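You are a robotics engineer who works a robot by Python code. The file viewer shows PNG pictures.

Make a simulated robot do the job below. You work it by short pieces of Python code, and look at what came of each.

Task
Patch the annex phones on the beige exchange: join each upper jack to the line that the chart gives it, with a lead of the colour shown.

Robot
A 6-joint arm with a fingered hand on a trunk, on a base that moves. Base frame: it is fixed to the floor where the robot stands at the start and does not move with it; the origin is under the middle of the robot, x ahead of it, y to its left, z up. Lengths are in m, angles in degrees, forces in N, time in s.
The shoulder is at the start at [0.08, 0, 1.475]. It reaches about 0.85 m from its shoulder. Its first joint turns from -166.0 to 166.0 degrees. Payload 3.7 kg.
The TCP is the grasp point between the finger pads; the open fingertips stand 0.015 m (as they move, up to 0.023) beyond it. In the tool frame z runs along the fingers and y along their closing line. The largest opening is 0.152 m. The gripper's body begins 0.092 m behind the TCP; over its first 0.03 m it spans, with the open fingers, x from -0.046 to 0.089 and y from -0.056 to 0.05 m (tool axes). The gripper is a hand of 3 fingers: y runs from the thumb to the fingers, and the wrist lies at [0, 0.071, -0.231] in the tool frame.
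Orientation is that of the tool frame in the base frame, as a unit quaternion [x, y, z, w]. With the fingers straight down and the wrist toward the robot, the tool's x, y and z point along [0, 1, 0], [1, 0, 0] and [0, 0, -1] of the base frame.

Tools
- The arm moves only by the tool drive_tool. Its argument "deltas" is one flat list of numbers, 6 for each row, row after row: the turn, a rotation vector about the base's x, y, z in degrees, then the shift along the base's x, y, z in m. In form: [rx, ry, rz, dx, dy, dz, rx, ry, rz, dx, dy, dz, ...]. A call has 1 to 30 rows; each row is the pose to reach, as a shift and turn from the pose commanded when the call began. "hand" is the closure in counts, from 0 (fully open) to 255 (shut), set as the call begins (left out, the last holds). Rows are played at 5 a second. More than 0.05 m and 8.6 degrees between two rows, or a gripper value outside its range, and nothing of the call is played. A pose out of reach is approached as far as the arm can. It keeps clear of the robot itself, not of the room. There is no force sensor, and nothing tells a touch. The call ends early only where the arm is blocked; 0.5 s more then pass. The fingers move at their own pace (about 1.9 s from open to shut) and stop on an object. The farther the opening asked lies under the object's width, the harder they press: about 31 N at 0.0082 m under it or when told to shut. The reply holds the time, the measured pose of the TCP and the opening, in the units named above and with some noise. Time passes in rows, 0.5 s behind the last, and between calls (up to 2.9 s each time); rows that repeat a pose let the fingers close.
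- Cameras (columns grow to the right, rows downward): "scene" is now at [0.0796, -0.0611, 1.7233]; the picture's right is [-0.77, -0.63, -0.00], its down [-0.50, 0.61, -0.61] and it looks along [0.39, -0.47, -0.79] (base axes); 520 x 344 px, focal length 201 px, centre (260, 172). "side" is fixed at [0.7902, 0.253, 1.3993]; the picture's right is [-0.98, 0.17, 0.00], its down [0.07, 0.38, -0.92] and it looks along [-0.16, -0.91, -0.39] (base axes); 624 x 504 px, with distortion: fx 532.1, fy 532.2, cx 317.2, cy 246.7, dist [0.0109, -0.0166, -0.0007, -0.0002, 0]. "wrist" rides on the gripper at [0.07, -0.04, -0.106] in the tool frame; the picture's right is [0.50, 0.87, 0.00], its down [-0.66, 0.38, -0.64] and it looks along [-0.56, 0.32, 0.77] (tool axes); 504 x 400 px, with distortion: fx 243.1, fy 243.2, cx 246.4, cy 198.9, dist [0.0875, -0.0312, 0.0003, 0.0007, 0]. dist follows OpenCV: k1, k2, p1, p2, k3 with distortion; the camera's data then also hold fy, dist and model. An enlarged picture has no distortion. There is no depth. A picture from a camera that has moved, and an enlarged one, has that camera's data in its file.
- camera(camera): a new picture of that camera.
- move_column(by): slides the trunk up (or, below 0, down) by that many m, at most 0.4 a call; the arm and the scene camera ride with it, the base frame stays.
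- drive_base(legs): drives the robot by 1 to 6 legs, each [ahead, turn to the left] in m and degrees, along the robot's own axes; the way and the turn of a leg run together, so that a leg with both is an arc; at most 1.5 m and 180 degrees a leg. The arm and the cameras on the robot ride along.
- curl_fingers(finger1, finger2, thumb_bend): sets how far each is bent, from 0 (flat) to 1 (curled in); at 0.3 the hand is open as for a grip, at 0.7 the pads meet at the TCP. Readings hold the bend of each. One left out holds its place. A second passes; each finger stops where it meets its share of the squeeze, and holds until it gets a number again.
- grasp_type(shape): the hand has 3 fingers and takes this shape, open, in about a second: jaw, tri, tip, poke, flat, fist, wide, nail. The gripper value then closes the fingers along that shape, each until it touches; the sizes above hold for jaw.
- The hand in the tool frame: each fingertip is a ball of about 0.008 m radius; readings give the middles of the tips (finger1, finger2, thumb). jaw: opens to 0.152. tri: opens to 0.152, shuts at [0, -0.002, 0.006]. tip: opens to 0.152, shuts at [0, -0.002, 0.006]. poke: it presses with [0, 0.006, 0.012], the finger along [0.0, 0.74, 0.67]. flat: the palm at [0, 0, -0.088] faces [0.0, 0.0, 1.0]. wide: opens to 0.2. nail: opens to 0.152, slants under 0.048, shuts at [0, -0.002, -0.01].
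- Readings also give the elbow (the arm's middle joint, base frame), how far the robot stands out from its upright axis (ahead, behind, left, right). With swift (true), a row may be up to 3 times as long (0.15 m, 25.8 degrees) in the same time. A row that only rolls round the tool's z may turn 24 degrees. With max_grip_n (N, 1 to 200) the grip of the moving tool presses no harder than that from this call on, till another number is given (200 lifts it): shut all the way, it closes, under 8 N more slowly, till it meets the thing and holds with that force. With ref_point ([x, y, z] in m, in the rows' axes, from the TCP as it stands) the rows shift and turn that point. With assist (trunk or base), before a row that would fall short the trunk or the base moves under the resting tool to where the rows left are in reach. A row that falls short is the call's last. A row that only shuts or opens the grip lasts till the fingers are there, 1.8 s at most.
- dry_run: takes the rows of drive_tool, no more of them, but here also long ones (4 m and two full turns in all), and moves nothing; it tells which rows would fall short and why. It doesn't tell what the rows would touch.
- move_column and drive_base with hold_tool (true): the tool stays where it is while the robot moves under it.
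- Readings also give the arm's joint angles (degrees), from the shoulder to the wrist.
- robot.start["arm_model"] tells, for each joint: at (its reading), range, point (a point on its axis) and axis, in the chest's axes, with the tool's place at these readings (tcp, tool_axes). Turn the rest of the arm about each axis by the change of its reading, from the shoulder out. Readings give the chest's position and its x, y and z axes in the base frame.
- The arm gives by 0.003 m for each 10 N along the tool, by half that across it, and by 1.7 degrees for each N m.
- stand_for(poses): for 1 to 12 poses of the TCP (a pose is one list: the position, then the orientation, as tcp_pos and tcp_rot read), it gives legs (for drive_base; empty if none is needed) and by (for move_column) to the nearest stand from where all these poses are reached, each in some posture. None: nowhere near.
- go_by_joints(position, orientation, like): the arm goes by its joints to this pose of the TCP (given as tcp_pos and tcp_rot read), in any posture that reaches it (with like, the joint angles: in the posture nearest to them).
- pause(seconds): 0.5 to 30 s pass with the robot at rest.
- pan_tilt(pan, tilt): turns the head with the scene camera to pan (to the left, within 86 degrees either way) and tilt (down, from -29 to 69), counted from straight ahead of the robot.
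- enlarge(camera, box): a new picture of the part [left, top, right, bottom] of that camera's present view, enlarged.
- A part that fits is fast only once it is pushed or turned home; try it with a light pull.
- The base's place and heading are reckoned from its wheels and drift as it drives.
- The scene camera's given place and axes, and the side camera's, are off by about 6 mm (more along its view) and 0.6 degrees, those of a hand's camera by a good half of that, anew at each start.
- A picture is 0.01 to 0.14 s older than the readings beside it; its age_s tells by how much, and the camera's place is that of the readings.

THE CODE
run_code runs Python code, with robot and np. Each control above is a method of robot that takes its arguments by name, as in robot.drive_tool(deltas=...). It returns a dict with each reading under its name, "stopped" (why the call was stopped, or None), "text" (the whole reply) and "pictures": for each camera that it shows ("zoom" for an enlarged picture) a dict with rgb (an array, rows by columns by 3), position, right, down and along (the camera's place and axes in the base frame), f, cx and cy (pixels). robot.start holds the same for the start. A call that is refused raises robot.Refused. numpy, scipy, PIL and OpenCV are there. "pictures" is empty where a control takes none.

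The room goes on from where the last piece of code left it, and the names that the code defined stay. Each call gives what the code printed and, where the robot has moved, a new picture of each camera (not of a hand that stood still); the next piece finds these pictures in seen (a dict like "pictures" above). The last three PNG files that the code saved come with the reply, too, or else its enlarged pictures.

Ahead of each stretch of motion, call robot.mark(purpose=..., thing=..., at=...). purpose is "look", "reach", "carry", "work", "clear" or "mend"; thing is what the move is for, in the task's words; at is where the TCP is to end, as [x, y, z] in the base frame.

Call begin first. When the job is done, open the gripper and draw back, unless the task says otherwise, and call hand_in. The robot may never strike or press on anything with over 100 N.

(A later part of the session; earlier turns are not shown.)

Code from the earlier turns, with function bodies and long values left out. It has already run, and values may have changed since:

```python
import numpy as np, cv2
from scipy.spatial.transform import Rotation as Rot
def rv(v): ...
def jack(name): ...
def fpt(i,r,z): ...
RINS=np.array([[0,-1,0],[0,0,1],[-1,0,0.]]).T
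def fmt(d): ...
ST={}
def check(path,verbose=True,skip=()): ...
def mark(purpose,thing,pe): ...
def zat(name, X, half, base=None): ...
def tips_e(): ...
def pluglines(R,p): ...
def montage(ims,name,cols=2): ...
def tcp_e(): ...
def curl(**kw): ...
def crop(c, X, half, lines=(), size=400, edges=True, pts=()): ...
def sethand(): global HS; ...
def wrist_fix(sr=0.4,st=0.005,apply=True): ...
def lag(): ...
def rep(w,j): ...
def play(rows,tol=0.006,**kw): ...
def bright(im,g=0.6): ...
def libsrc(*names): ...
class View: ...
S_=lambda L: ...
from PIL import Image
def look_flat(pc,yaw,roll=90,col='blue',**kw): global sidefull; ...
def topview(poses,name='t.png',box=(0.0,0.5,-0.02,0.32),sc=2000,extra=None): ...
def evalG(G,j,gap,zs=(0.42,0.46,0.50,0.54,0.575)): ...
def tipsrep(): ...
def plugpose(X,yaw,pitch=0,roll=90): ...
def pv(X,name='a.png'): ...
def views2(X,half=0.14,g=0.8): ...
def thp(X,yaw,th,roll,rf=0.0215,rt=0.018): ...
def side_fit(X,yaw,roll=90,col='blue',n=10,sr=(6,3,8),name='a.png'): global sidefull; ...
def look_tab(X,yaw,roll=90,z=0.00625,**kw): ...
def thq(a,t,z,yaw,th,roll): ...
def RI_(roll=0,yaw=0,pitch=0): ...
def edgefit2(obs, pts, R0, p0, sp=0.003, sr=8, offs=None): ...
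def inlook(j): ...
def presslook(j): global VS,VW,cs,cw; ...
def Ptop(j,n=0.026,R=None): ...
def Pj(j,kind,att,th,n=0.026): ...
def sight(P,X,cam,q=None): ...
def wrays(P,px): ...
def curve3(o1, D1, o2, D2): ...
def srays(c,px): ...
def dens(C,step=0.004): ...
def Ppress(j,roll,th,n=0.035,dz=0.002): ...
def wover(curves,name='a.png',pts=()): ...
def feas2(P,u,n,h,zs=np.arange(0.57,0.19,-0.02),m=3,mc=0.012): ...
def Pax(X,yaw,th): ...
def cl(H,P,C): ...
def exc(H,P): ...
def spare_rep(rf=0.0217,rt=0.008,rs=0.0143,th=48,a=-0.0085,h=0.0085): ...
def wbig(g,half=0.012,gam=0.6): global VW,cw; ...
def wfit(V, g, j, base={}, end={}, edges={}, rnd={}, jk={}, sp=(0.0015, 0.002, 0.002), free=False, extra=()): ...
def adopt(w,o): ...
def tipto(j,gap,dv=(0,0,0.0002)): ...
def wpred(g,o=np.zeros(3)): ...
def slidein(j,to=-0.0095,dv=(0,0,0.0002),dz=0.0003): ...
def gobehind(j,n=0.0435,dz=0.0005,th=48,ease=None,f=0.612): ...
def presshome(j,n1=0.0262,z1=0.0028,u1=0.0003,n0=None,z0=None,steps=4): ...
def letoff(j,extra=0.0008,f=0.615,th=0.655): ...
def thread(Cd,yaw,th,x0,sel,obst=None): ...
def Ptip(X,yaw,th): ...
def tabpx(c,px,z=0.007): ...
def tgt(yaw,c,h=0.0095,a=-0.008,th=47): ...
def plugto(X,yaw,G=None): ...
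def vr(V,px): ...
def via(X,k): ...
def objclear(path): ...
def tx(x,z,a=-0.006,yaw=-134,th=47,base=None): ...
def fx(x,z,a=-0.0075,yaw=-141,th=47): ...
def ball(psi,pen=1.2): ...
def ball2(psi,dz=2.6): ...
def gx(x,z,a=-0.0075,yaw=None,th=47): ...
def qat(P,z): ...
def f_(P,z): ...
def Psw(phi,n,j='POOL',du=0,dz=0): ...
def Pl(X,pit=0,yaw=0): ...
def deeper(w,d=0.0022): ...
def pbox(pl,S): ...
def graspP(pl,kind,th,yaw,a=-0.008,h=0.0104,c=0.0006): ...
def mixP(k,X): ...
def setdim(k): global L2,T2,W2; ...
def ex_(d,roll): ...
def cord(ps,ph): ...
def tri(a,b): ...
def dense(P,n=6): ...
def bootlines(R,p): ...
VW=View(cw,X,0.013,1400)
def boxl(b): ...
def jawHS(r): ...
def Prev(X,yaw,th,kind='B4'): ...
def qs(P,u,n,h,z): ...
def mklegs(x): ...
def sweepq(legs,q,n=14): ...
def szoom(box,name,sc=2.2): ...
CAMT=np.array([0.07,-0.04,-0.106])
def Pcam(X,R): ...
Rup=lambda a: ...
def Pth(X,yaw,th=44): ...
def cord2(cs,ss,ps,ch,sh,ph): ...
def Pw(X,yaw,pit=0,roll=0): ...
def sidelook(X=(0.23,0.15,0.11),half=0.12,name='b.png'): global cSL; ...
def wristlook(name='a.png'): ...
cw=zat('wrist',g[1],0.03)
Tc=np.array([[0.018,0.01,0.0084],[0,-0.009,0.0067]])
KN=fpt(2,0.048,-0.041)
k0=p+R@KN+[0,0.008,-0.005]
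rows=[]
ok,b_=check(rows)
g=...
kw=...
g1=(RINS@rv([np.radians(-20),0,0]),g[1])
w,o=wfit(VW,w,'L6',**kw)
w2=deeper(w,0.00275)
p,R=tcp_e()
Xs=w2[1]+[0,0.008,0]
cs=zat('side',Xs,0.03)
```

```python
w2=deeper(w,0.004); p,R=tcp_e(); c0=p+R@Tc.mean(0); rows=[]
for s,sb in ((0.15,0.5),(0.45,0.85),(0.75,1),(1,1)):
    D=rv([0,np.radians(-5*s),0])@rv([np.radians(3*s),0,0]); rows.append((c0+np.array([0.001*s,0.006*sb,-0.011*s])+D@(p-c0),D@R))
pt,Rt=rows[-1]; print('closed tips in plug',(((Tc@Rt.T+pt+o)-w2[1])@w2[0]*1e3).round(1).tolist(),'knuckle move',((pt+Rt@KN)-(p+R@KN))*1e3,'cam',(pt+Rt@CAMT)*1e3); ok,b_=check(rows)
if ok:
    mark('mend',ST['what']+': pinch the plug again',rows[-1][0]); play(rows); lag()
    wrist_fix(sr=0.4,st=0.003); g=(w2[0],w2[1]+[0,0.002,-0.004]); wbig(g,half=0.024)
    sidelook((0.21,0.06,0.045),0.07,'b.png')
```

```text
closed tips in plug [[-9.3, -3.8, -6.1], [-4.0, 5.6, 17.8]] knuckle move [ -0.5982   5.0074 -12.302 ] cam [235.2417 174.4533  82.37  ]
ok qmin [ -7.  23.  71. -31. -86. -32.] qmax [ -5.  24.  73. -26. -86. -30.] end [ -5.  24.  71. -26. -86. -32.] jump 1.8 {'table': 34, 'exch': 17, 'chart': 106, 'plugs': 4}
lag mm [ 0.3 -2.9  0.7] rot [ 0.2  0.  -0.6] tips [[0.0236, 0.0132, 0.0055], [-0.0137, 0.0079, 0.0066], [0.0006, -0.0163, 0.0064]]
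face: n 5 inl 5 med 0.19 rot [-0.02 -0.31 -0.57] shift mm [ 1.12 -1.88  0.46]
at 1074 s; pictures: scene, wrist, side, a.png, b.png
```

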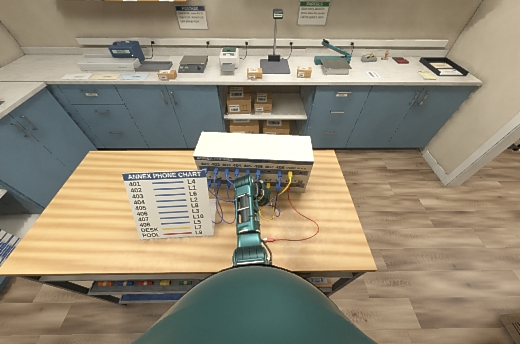

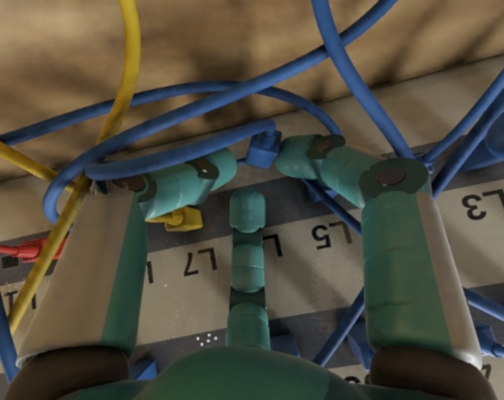

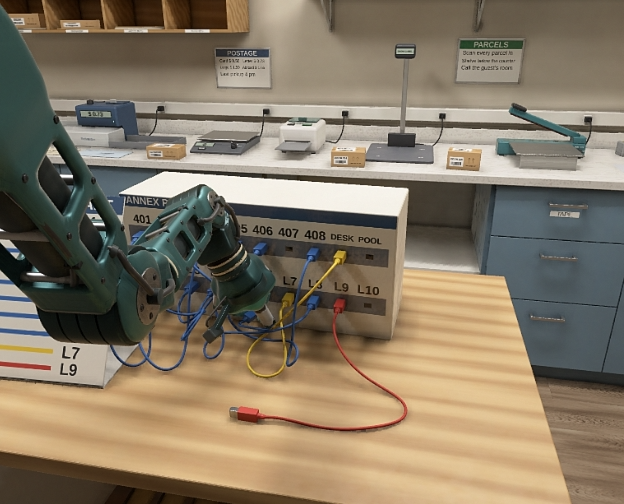

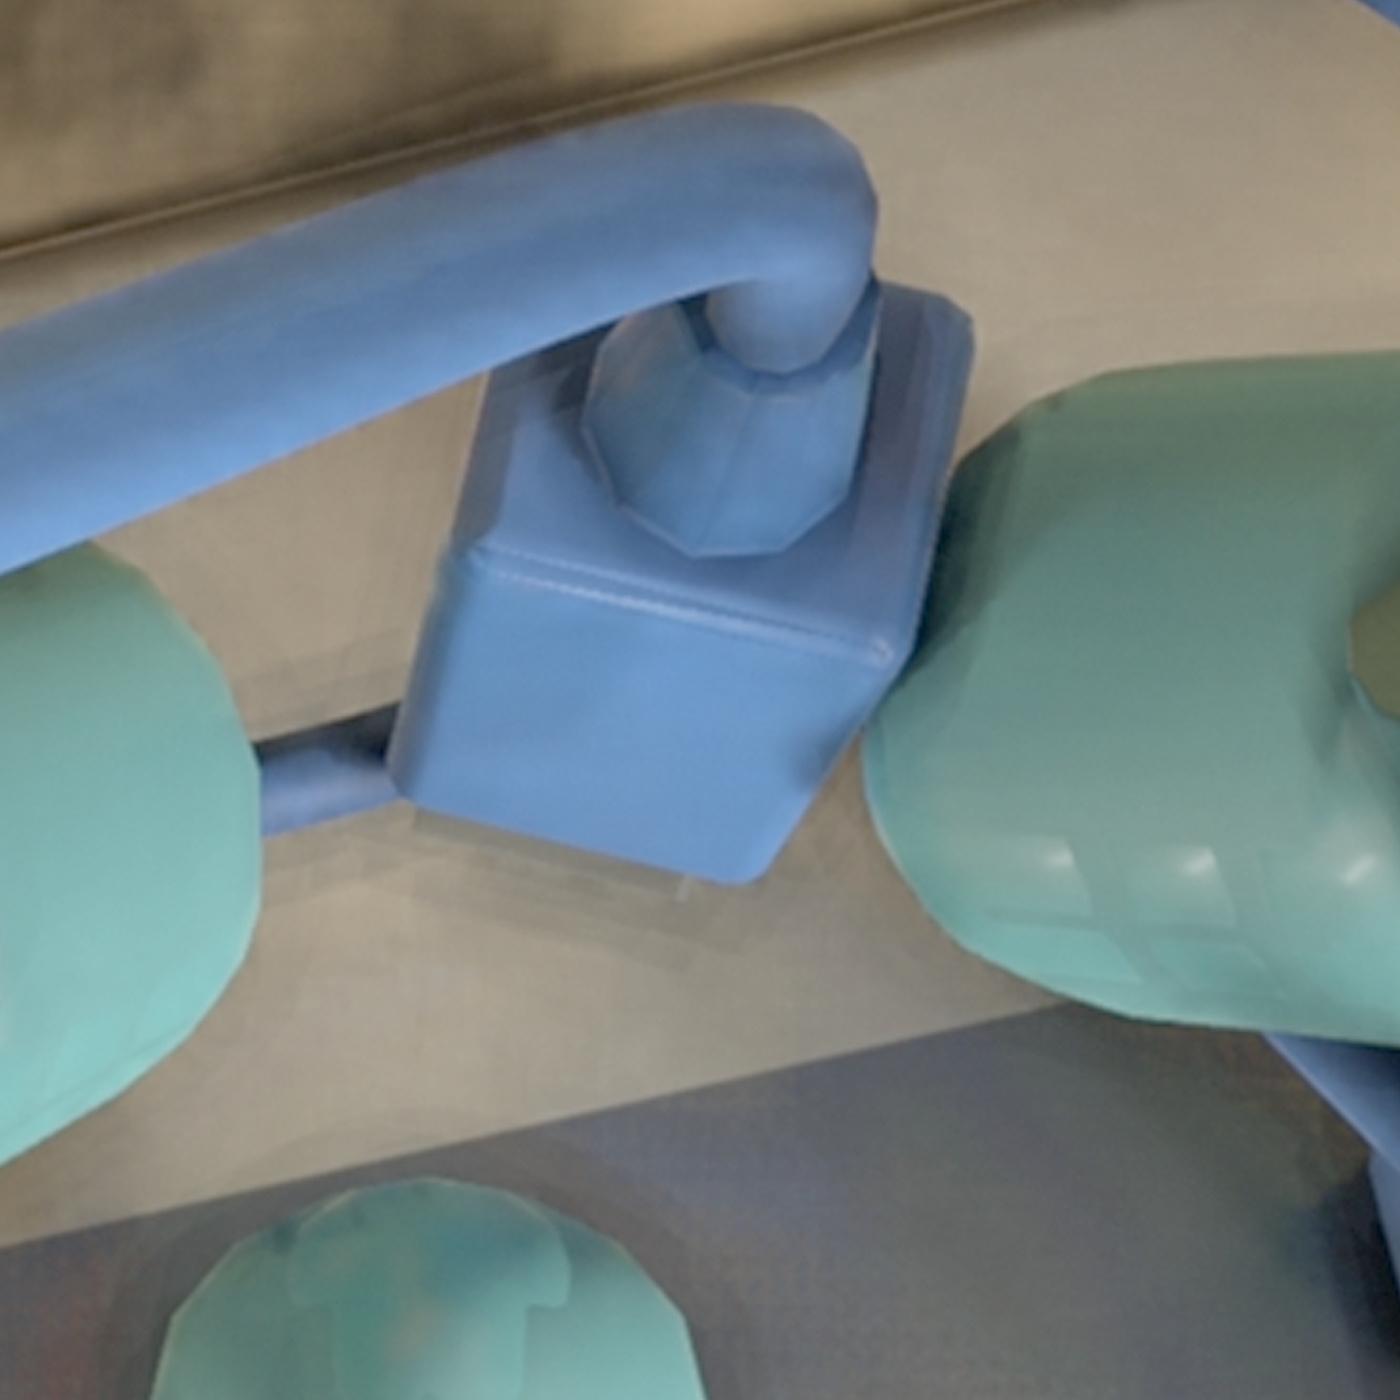

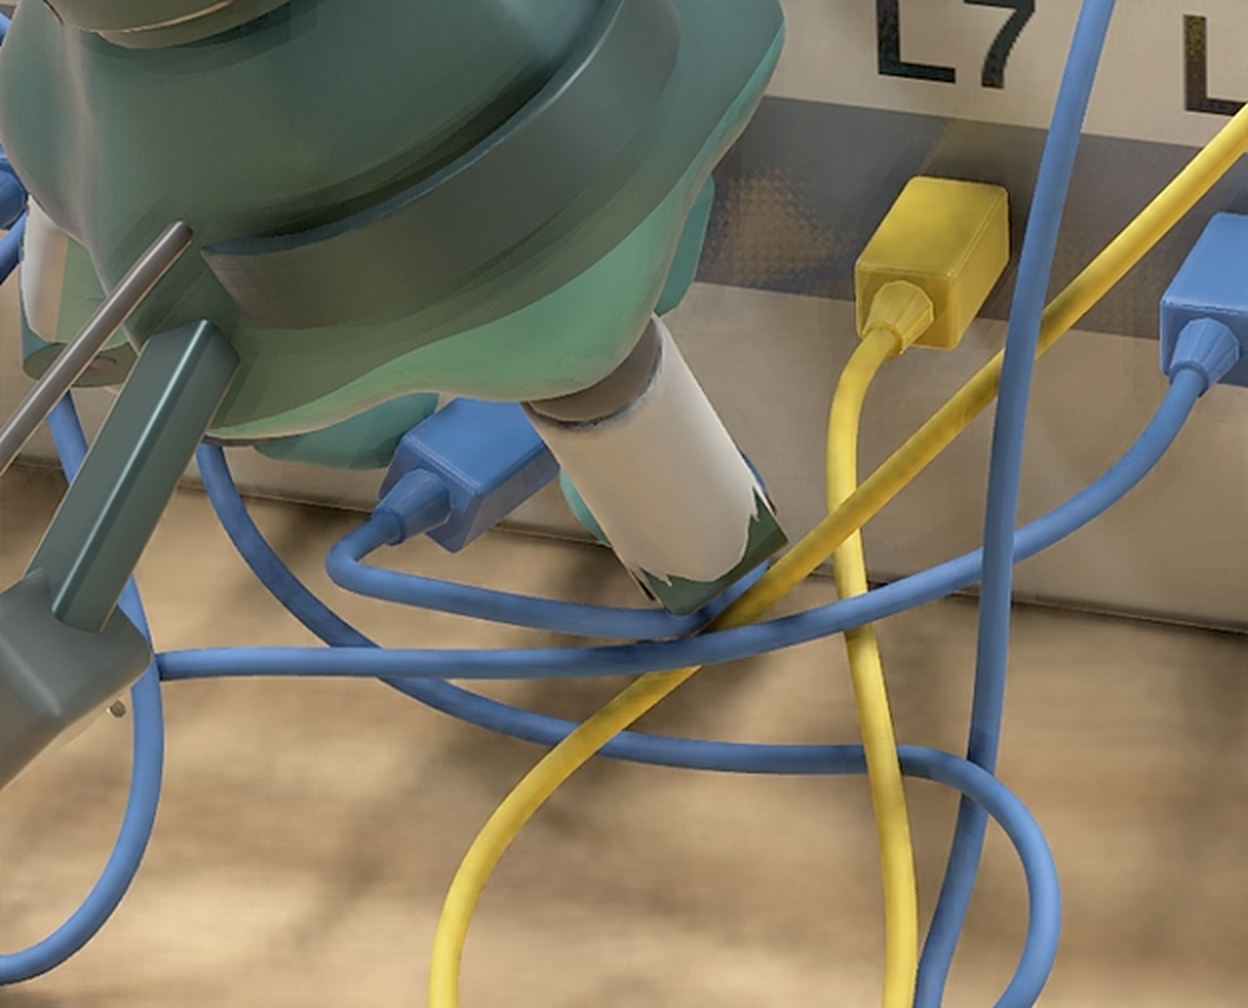

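```python
p,R=tcp_e(); A=tips_e()[0]+[-0.008,0,0]; print('A',(A-jack('L6'))*1e3,'theta',np.degrees(np.arcsin(-R[2,2])))
for pi in (8,12,16,20):
    for ro in (0,-8):
        s=''
        for bk,dn in ((0,0),(0.008,0),(0.016,0),(0.008,0.01),(0.016,0.01),(0.024,0.01)):
            D=rv([0,np.radians(ro),0])@rv([np.radians(pi),0,0]); pt=A+[0,bk,-dn]+D@(p-A); ok,b_=check([(pt,D@R)],verbose=False); s+=' (%d,%d)%s p%d e%d'%(bk*1e3,dn*1e3,'' if ok else '!',b_.get('plugs',9)*1e3,b_.get('exch',9)*1e3)
        print(pi,ro,'knuckle dz',round((D@(p+R@KN-A)-(p+R@KN-A))[2]*1e3),s)
wristlook('a.png')
```

```text
A [ 19.2477  46.4556 -15.1998] theta 47.95530583524537
8 0 knuckle dz 6  (0,0) p5 e11 (8,0) p9 e19 (16,0) p15 e27 (8,10) p17 e19 (16,10) p21 e27 (24,10) p22 e35
8 -8 knuckle dz -2  (0,0) p7 e11 (8,0) p13 e19 (16,0) p17 e27 (8,10) p14 e19 (16,10) p14 e27 (24,10) p16 e35
12 0 knuckle dz 9  (0,0) p0 e8 (8,0) p6 e16 (16,0) p11 e24 (8,10) p12 e16 (16,10) p18 e24 (24,10) p21 e32
12 -8 knuckle dz 1  (0,0) p7 e8 (8,0) p13 e16 (16,0) p17 e24 (8,10) p14 e16 (16,10) p14 e24 (24,10) p15 e32
16 0 knuckle dz 12  (0,0) p-2 e3 (8,0) p2 e11 (16,0) p8 e19 (8,10) p9 e11 (16,10) p14 e19 (24,10) p20 e27
16 -8 knuckle dz 4  (0,0) p7 e3 (8,0) p12 e11 (16,0) p16 e19 (8,10) p13 e11 (16,10) p13 e19 (24,10) p14 e27
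20 0 knuckle dz 15  (0,0)! p-5 e0 (8,0) p-1 e7 (16,0) p3 e15 (8,10)! p3 e7 (16,10) p10 e15 (24,10) p15 e23
20 -8 knuckle dz 7  (0,0)! p6 e0 (8,0) p10 e7 (16,0) p13 e15 (8,10) p13 e7 (16,10) p13 e15 (24,10) p14 e23
at 1074 s; pictures: a.png
```

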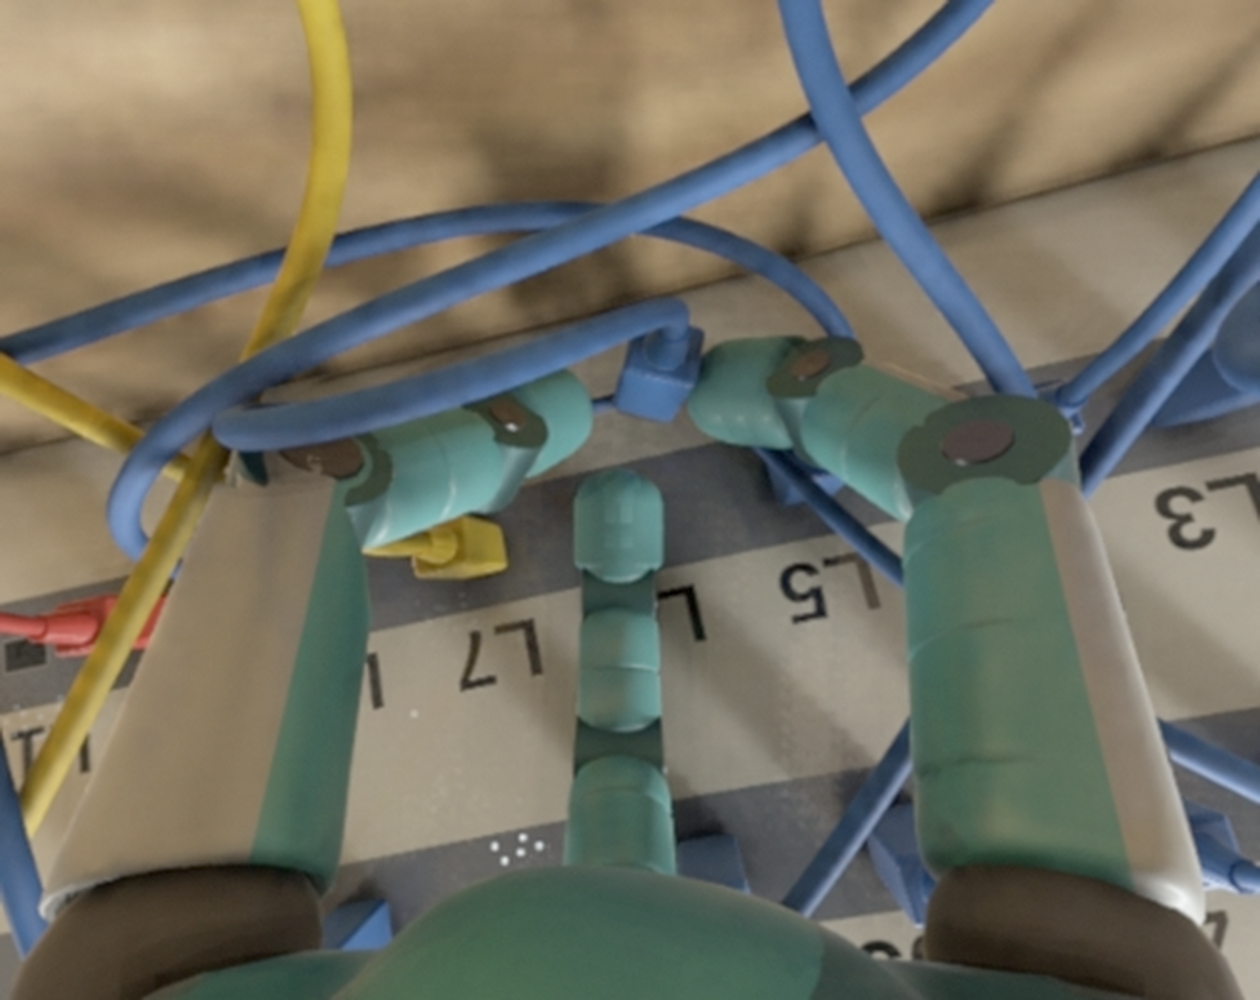

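```python
curl(finger1=0.655); sethand(); lag()
wrist_fix(sr=0.4,st=0.003); p,R=tcp_e(); g=(RINS,p+R@Tc.mean(0)+[0,-0.004,-0.006]); wbig(g,half=0.024)
sidelook((0.21,0.06,0.045),0.07,'b.png')
```

```text
lag mm [ 0.4 -0.3 -1.7] rot [ 0.4  0.1 -0.1] tips [[0.0153, 0.0086, 0.0059], [-0.0137, 0.0079, 0.0066], [0.0006, -0.0163, 0.0064]]
face: n 3 inl 3 med 0.09 rot [0.03 0.11 0.01] shift mm [ 0.64  0.66 -0.61]
at 1074 s; pictures: scene, wrist, side, a.png, b.png
```

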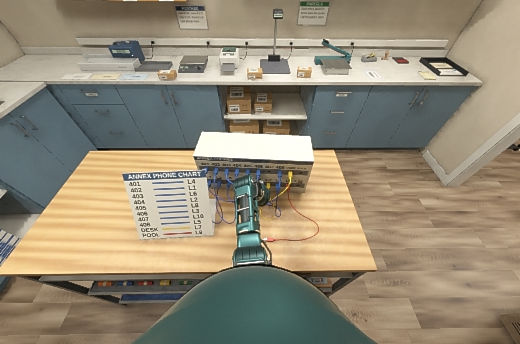

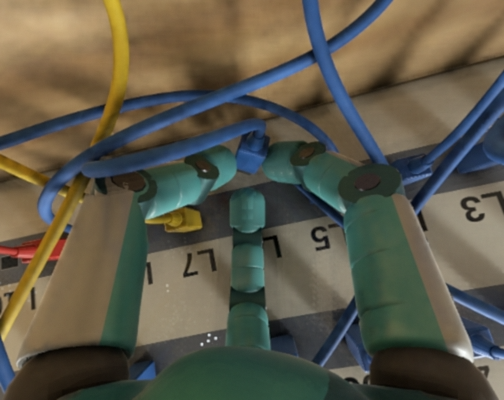

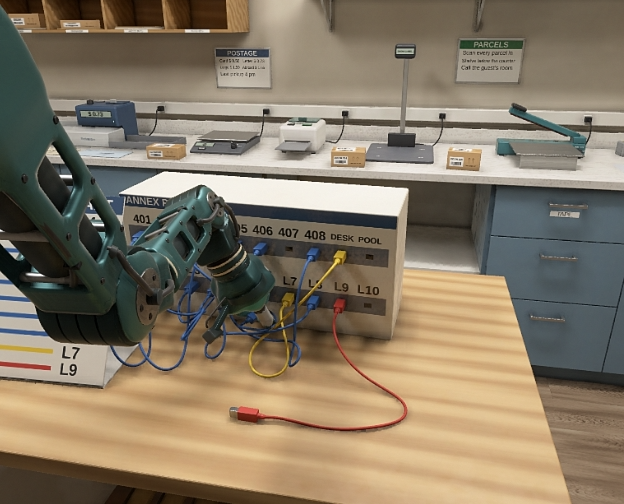

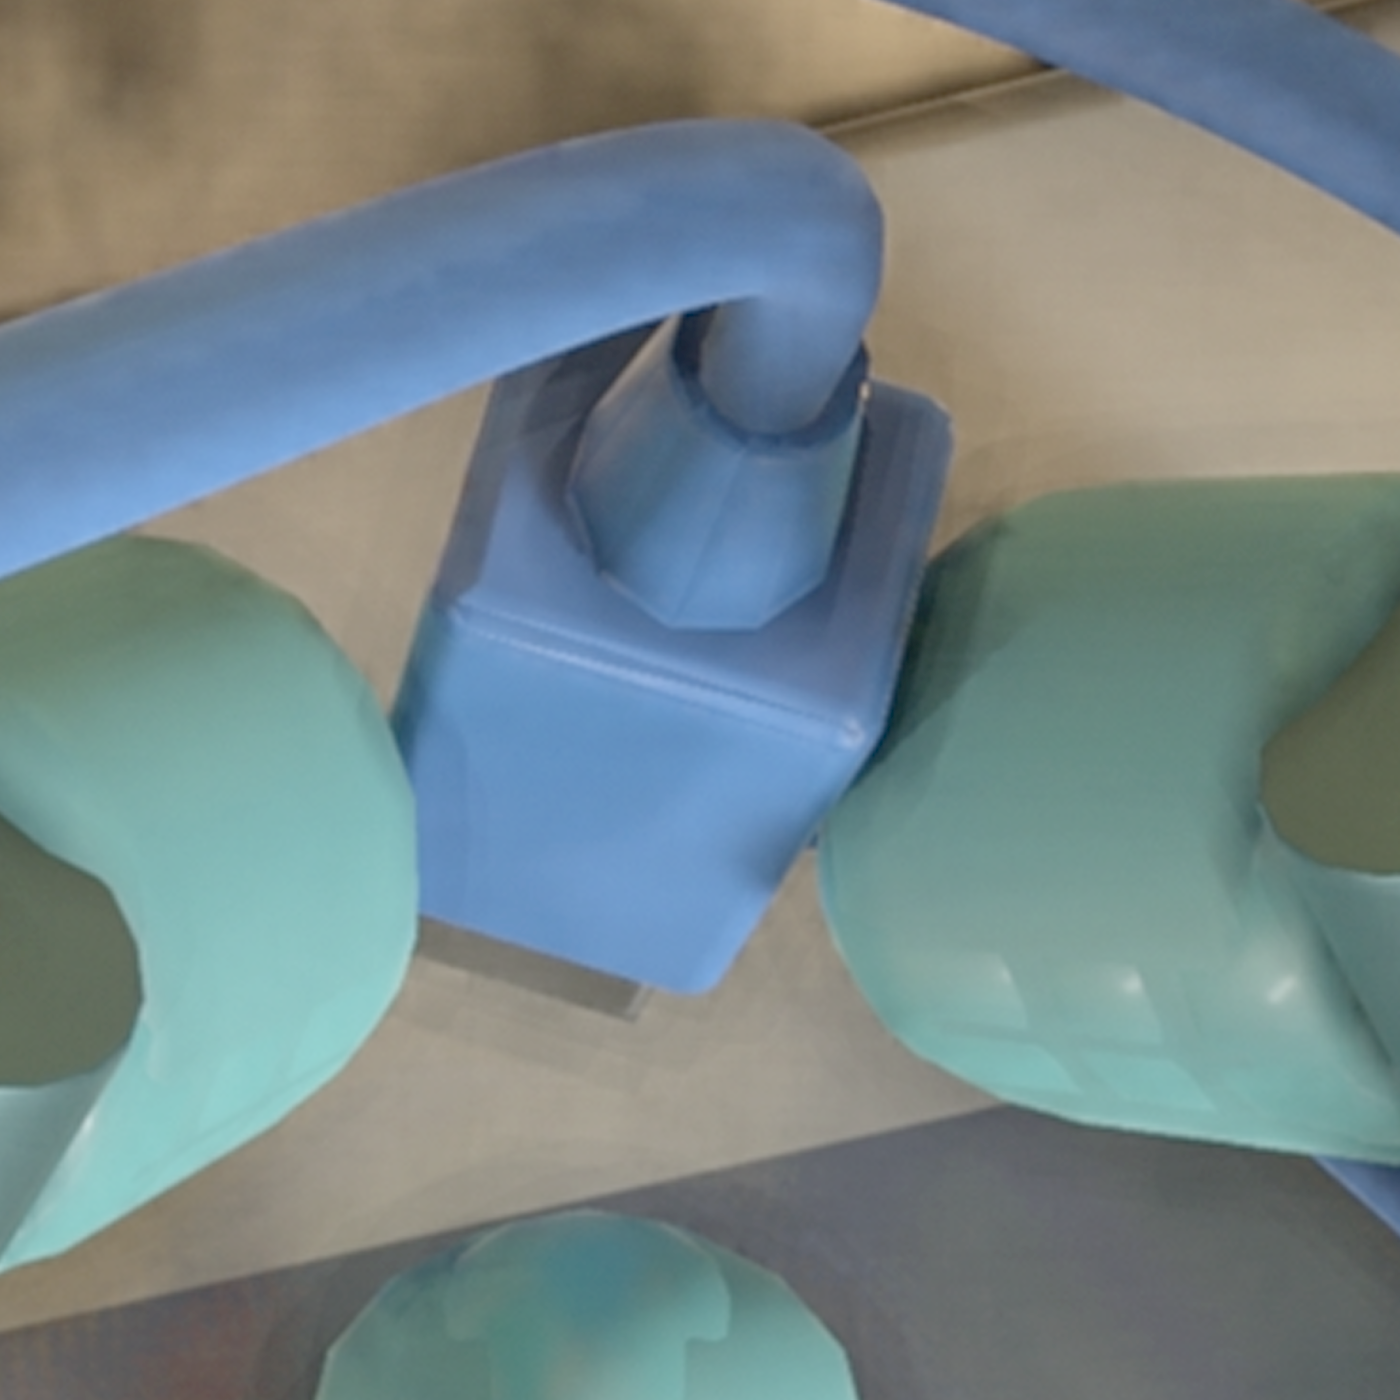

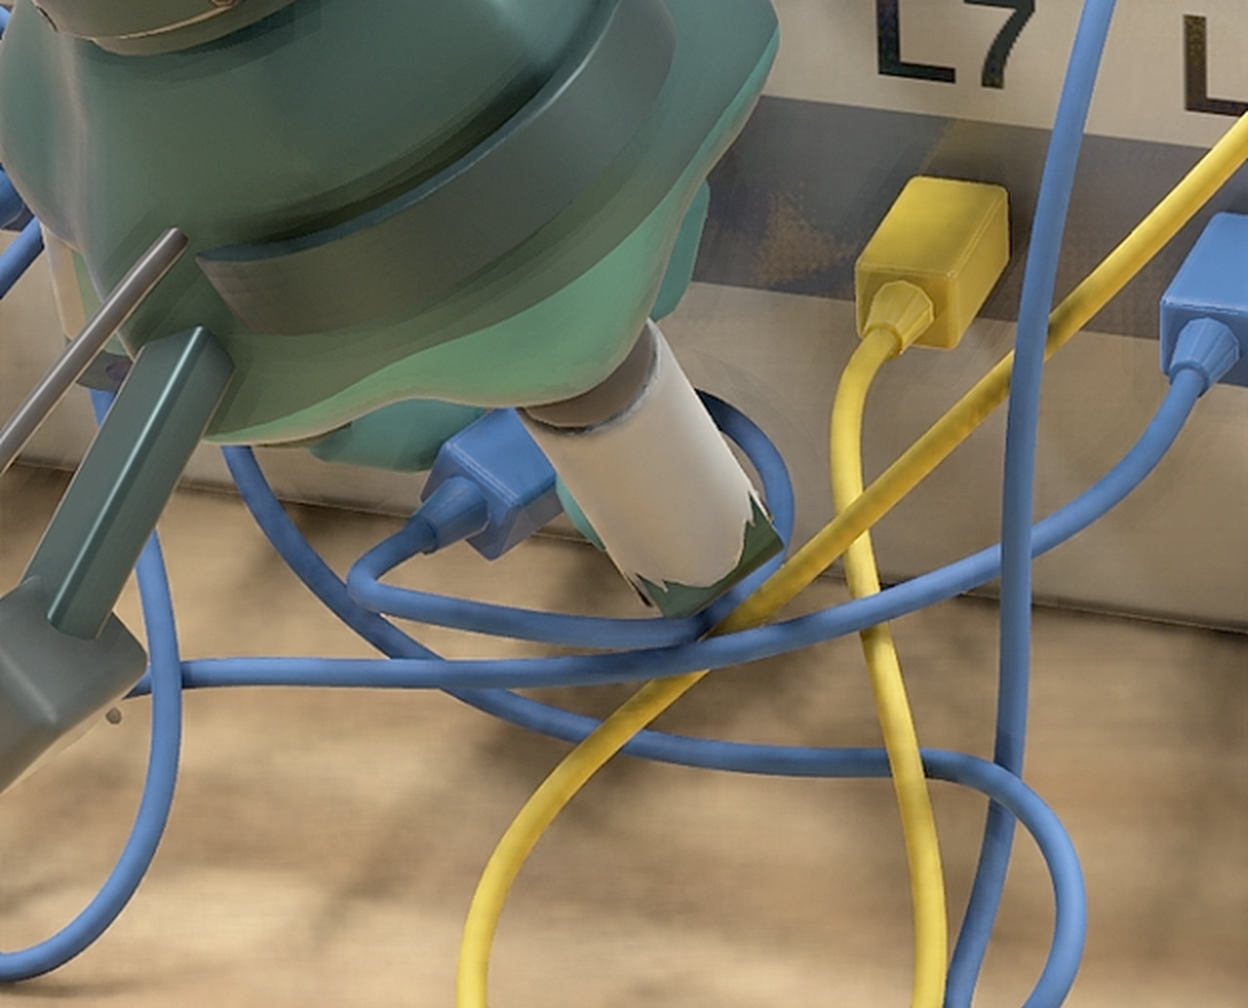

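```python
kw=dict(base={0:(670,627),1:(598,570),2:(567,490),-1:(760,628),-2:(825,583)},end={0:(747,452),-1:(810,455),1:(695,415),2:(670,355)},edges={'++0':[(430,917),(680,992)],'-0-':[(945,465),(890,710)],'0+-':[(835,800),(725,970)]},sp=(0.01,0.01,0.01))
g1=(w2[0],g[1])
w,o=wfit(VW,g1,'L6',**kw); w,o=wfit(VW,w,'L6',**kw); p,R=tcp_e(); ims=[]
Xs=w[1]+[0,0.008,0]; cs=zat('side',Xs,0.03)
for d in (0.002,0.004):
    w2=deeper(w,d); rep(w2,'L6'); print('tips',((tips_e()+o-w2[1])@w2[0]*1e3).round(1).tolist(),'rel',Rot.from_matrix(ST['G'][0].T@R.T@w2[0]).as_rotvec(degrees=True).round(1))
    ims.append(bright(crop(cs,Xs,0.022,pluglines(*w2)+bootlines(*w2),size=800,edges=False),0.6))
print('thumb dir',(R@[0,1,0])@w2[0],'f1 dir',(R@[-0.866,-0.5,0])@w2[0])
montage(ims,'b.png')
```

```text
res [0.7, -0.4, -0.1, 2.5, -0.5, 2.6, -0.6, -0.6, -0.1, -2.0, 0.1, -0.6, 0.1, -1.5, -0.5, -0.4, 0.2, 0.7, -0.4, 0.2, 2.5, -2.0, 1.1, -1.1]
cam off [ 0.   -0.01  0.  ] boot [4.37 2.93 9.54] sd [0.3 0.1 0.2 0.7 0.4 0.3]
   tip-jack [ -0.6   18.42 -24.52] angles [ 26.3 -15.9   3.6]
   pinch in plug [[-3.9, 3.6, -14.7], [1.3, 10.6, 12.9]]
res [0.7, -0.5, -0.1, 2.5, -0.5, 2.6, -0.7, -0.6, -0.1, -2.0, 0.1, -0.6, 0.1, -1.5, -0.5, -0.4, 0.2, 0.6, -0.5, 0.2, 2.5, -2.0, 1.1, -1.1]
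cam off [ 0. -0. -0.] boot [4.37 2.93 9.53] sd [0.3 0.1 0.2 0.7 0.4 0.3]
   tip-jack [ -0.61  18.44 -24.52] angles [ 26.3 -15.9   3.6]
   pinch in plug [[-3.9, 3.6, -14.7], [1.3, 10.6, 12.9]]
   tip-jack [ -0.66  16.55 -25.18] angles [ 26.3 -15.9   3.6]
tips [[-5.7, 4.3, -14.5], [16.2, 21.9, -6.9], [-0.6, 11.4, 13.1]] rel [ 25.1 -17.7  10.6]
   tip-jack [ -0.72  14.66 -25.85] angles [ 26.3 -15.9   3.6]
tips [[-7.5, 5.1, -14.4], [14.3, 22.7, -6.8], [-2.4, 12.2, 13.2]] rel [ 25.1 -17.7  10.6]
thumb dir [ 0.2466  0.0716 -0.9665] f1 dir [0.5216 0.5047 0.6878]
at 1074 s; pictures: b.png
```

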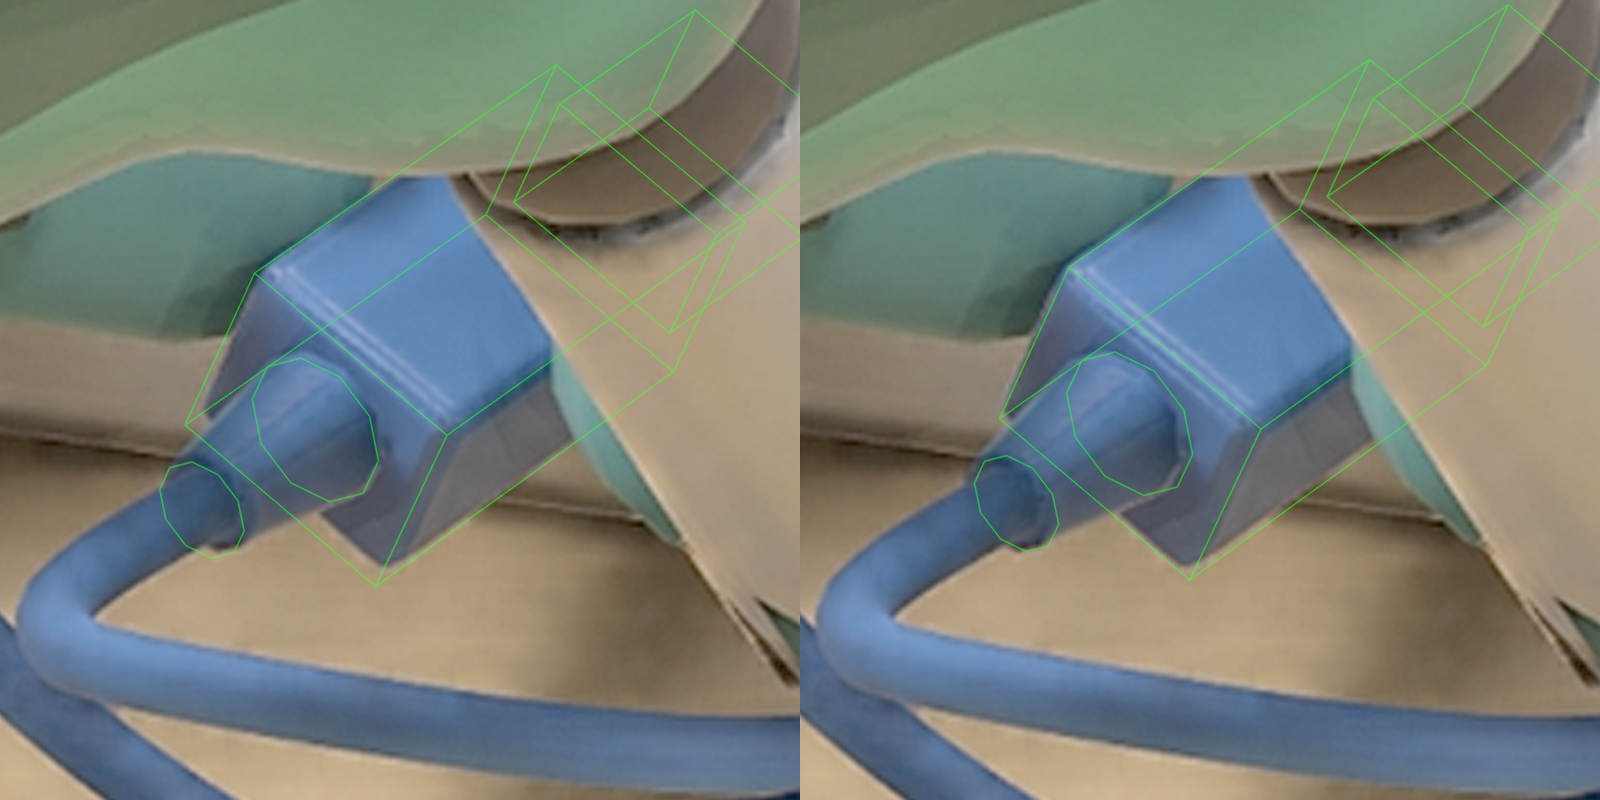

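```python
p,R=tcp_e(); A=tips_e()[0]+[-0.008,0,0]; rows=[]
for s in (0.2,0.45,0.7,0.88,1):
    D=rv([np.radians(14*s),0,0]); rows.append((A+np.array([0,0.004,-0.003])*s+D@(p-A),D@R))
ok,b_=check(rows)
if ok and b_['plugs']>0.001:
    mark('mend',ST['what']+': pinch the plug again',rows[-1][0]); curl(thumb_bend=0.65); sethand(); play(rows); lag()
    wrist_fix(sr=0.4,st=0.003); p,R=tcp_e(); g=(w2[0],p+R@Tc.mean(0)+[0,-0.004,-0.006]); wbig(g,half=0.024)
    sidelook((0.21,0.06,0.045),0.07,'b.png')
```

```text
ok qmin [ -5.  26.  56. -26. -95. -36.] qmax [ -4.  35.  68. -24. -88. -32.] end [ -4.  35.  56. -24. -95. -36.] jump 3.8 {'table': 32, 'exch': 11, 'chart': 108, 'plugs': 4}
lag mm [-0.1 -0.7  1.8] rot [ 0.3 -0.  -0.1] tips [[0.0153, 0.0086, 0.0059], [-0.0137, 0.0079, 0.0066], [0.0001, -0.018, 0.0061]]
face: n 4 inl 4 med 0.23 rot [-0.03 -0.03  0.05] shift mm [-0.27 -0.64  0.55]
at 1077 s; pictures: scene, wrist, side, a.png, b.png
```

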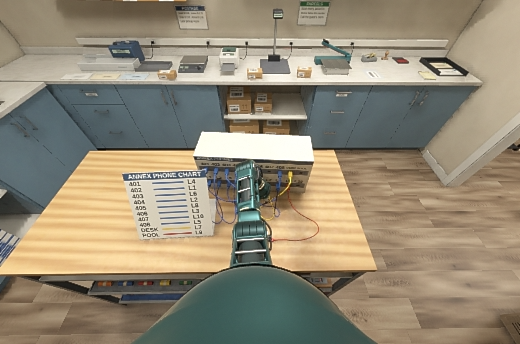

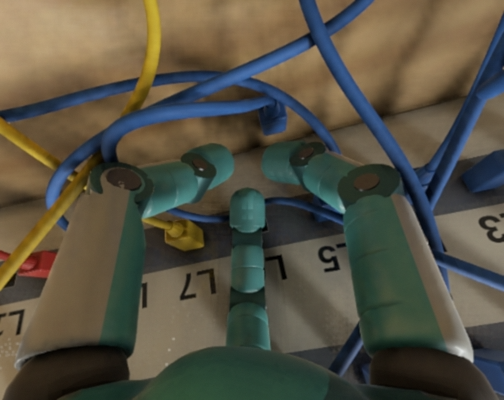

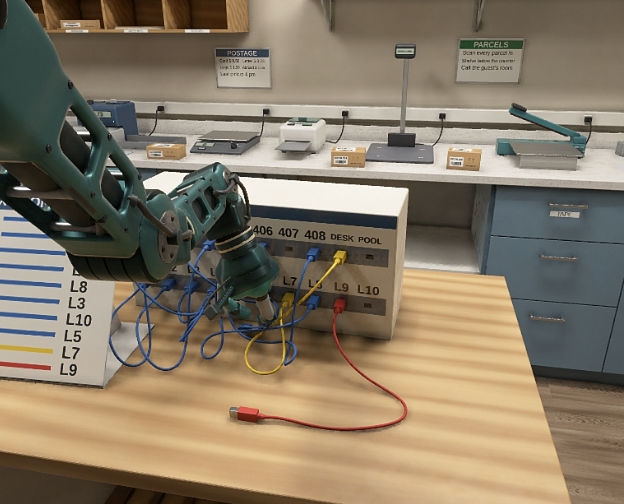

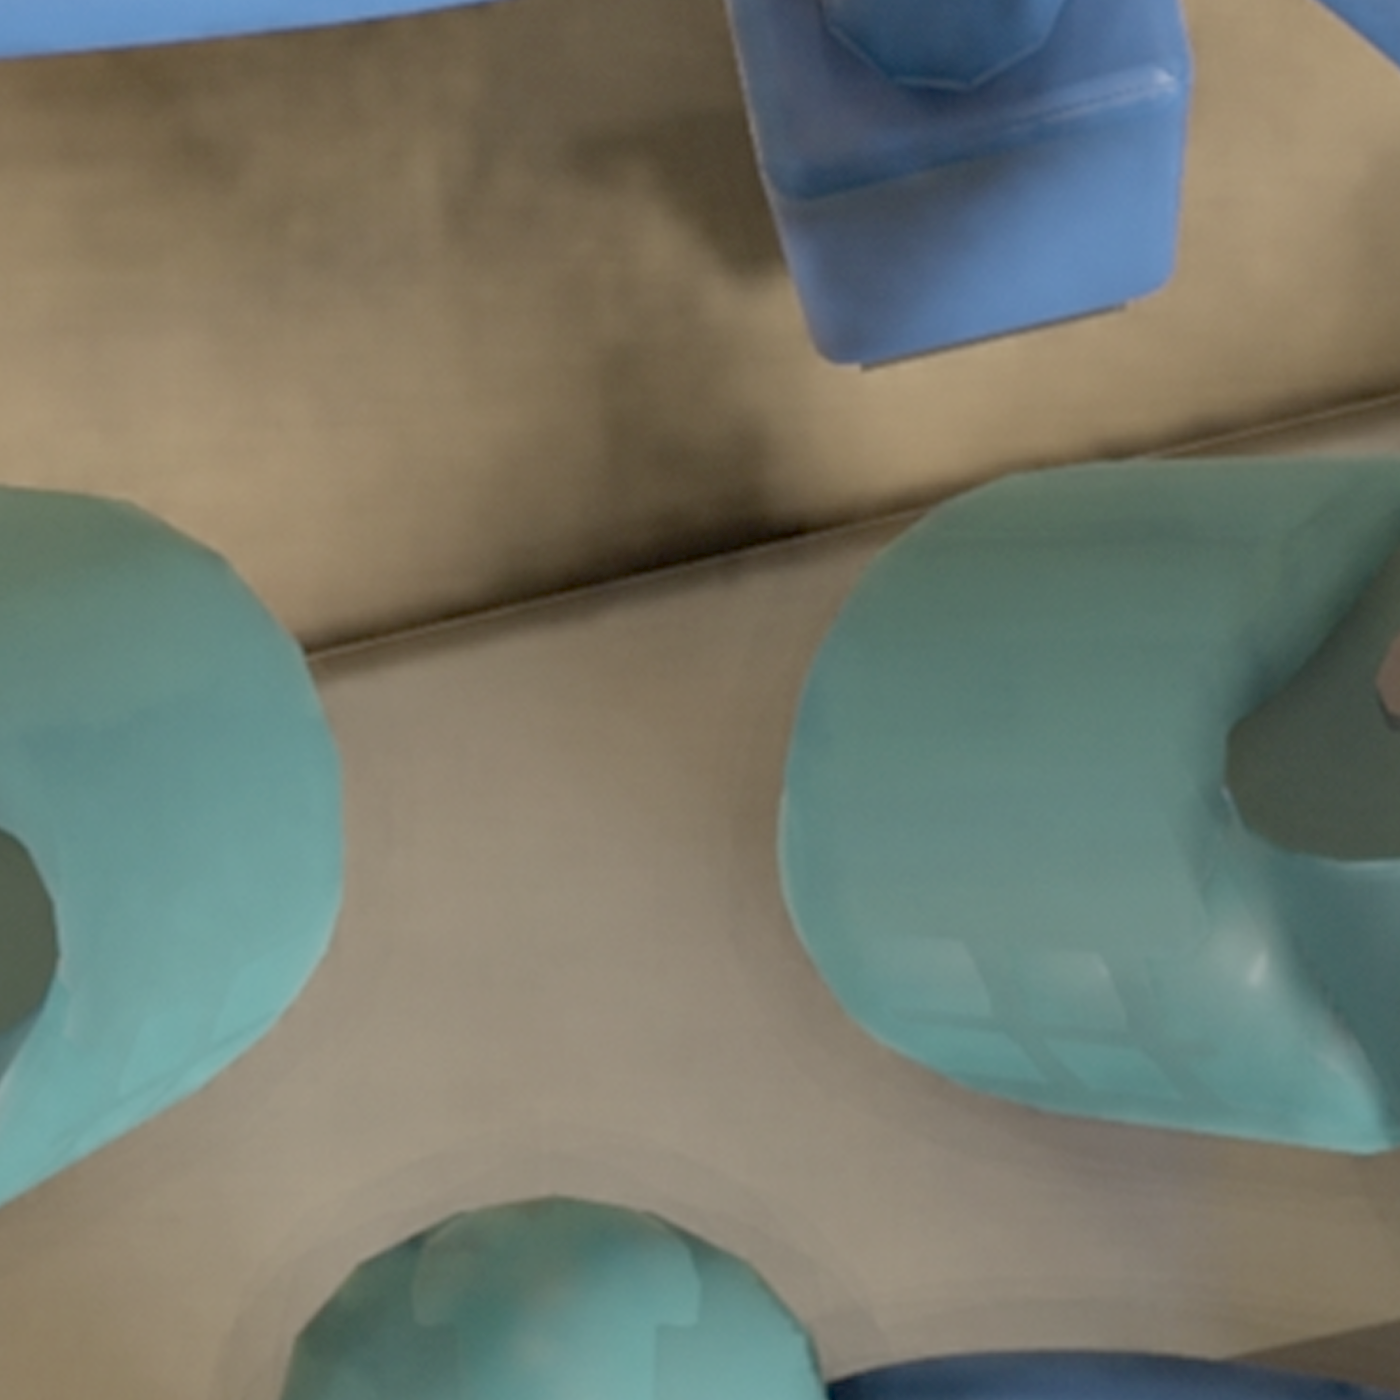

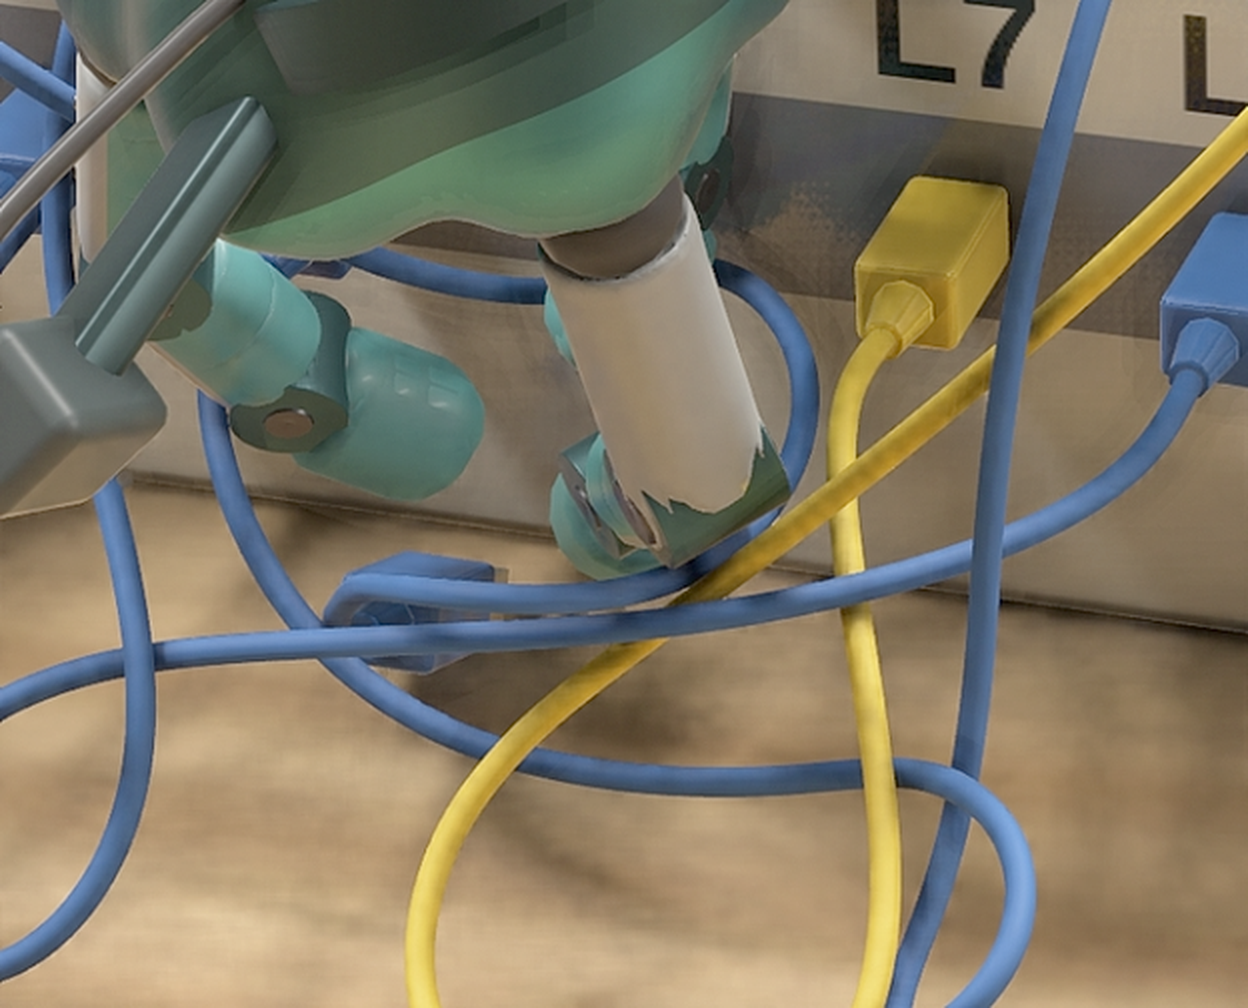

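```python
r1=VW.ray((1000,150)) if hasattr(VW,'ray') else None
print([m for m in dir(VW) if not m.startswith('_')],[m for m in dir(cw) if not m.startswith('_')])
g=(RINS@rv([0,0,np.radians(-20)]),np.array([0.243,0.048,0.018])); wbig(g,half=0.02)
Xs=g[1]; cs=zat('side',Xs,0.035); VS=View(cs,Xs,0.028,1000)
Image.fromarray(bright(crop(cs,Xs,0.028,[],size=1000,edges=False),0.55)).save('b.png')
```

```text
Traceback (most recent call last):
  File "code757", line 1, in <module>
    r1=VW.ray((1000,150)) if hasattr(VW,'ray') else None
       ~~~~~~^^^^^^^^^^^^
TypeError: vray() missing 1 required positional argument: 'y'
at 1077 s; pictures: none, as the robot has not moved
```

```python
g=(RINS@rv([0,0,np.radians(-20)]),np.array([0.243,0.048,0.018])); wbig(g,half=0.022)
Xs=g[1]; cs=zat('side',Xs,0.035); VS=View(cs,Xs,0.028,1000)
Image.fromarray(bright(crop(cs,Xs,0.028,[],size=1000,edges=False),0.55)).save('b.png')
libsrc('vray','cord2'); print([m for m in dir(VW) if not m.startswith('_')])
```

```text
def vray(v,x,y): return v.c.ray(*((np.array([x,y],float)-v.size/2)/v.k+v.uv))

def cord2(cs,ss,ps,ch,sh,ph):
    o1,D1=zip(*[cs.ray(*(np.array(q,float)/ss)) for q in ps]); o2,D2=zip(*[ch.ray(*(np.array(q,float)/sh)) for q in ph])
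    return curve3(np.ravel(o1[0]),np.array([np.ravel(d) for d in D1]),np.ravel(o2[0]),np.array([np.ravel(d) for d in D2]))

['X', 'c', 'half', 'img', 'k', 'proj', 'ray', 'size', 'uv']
at 1077 s; pictures: a.png, b.png
```

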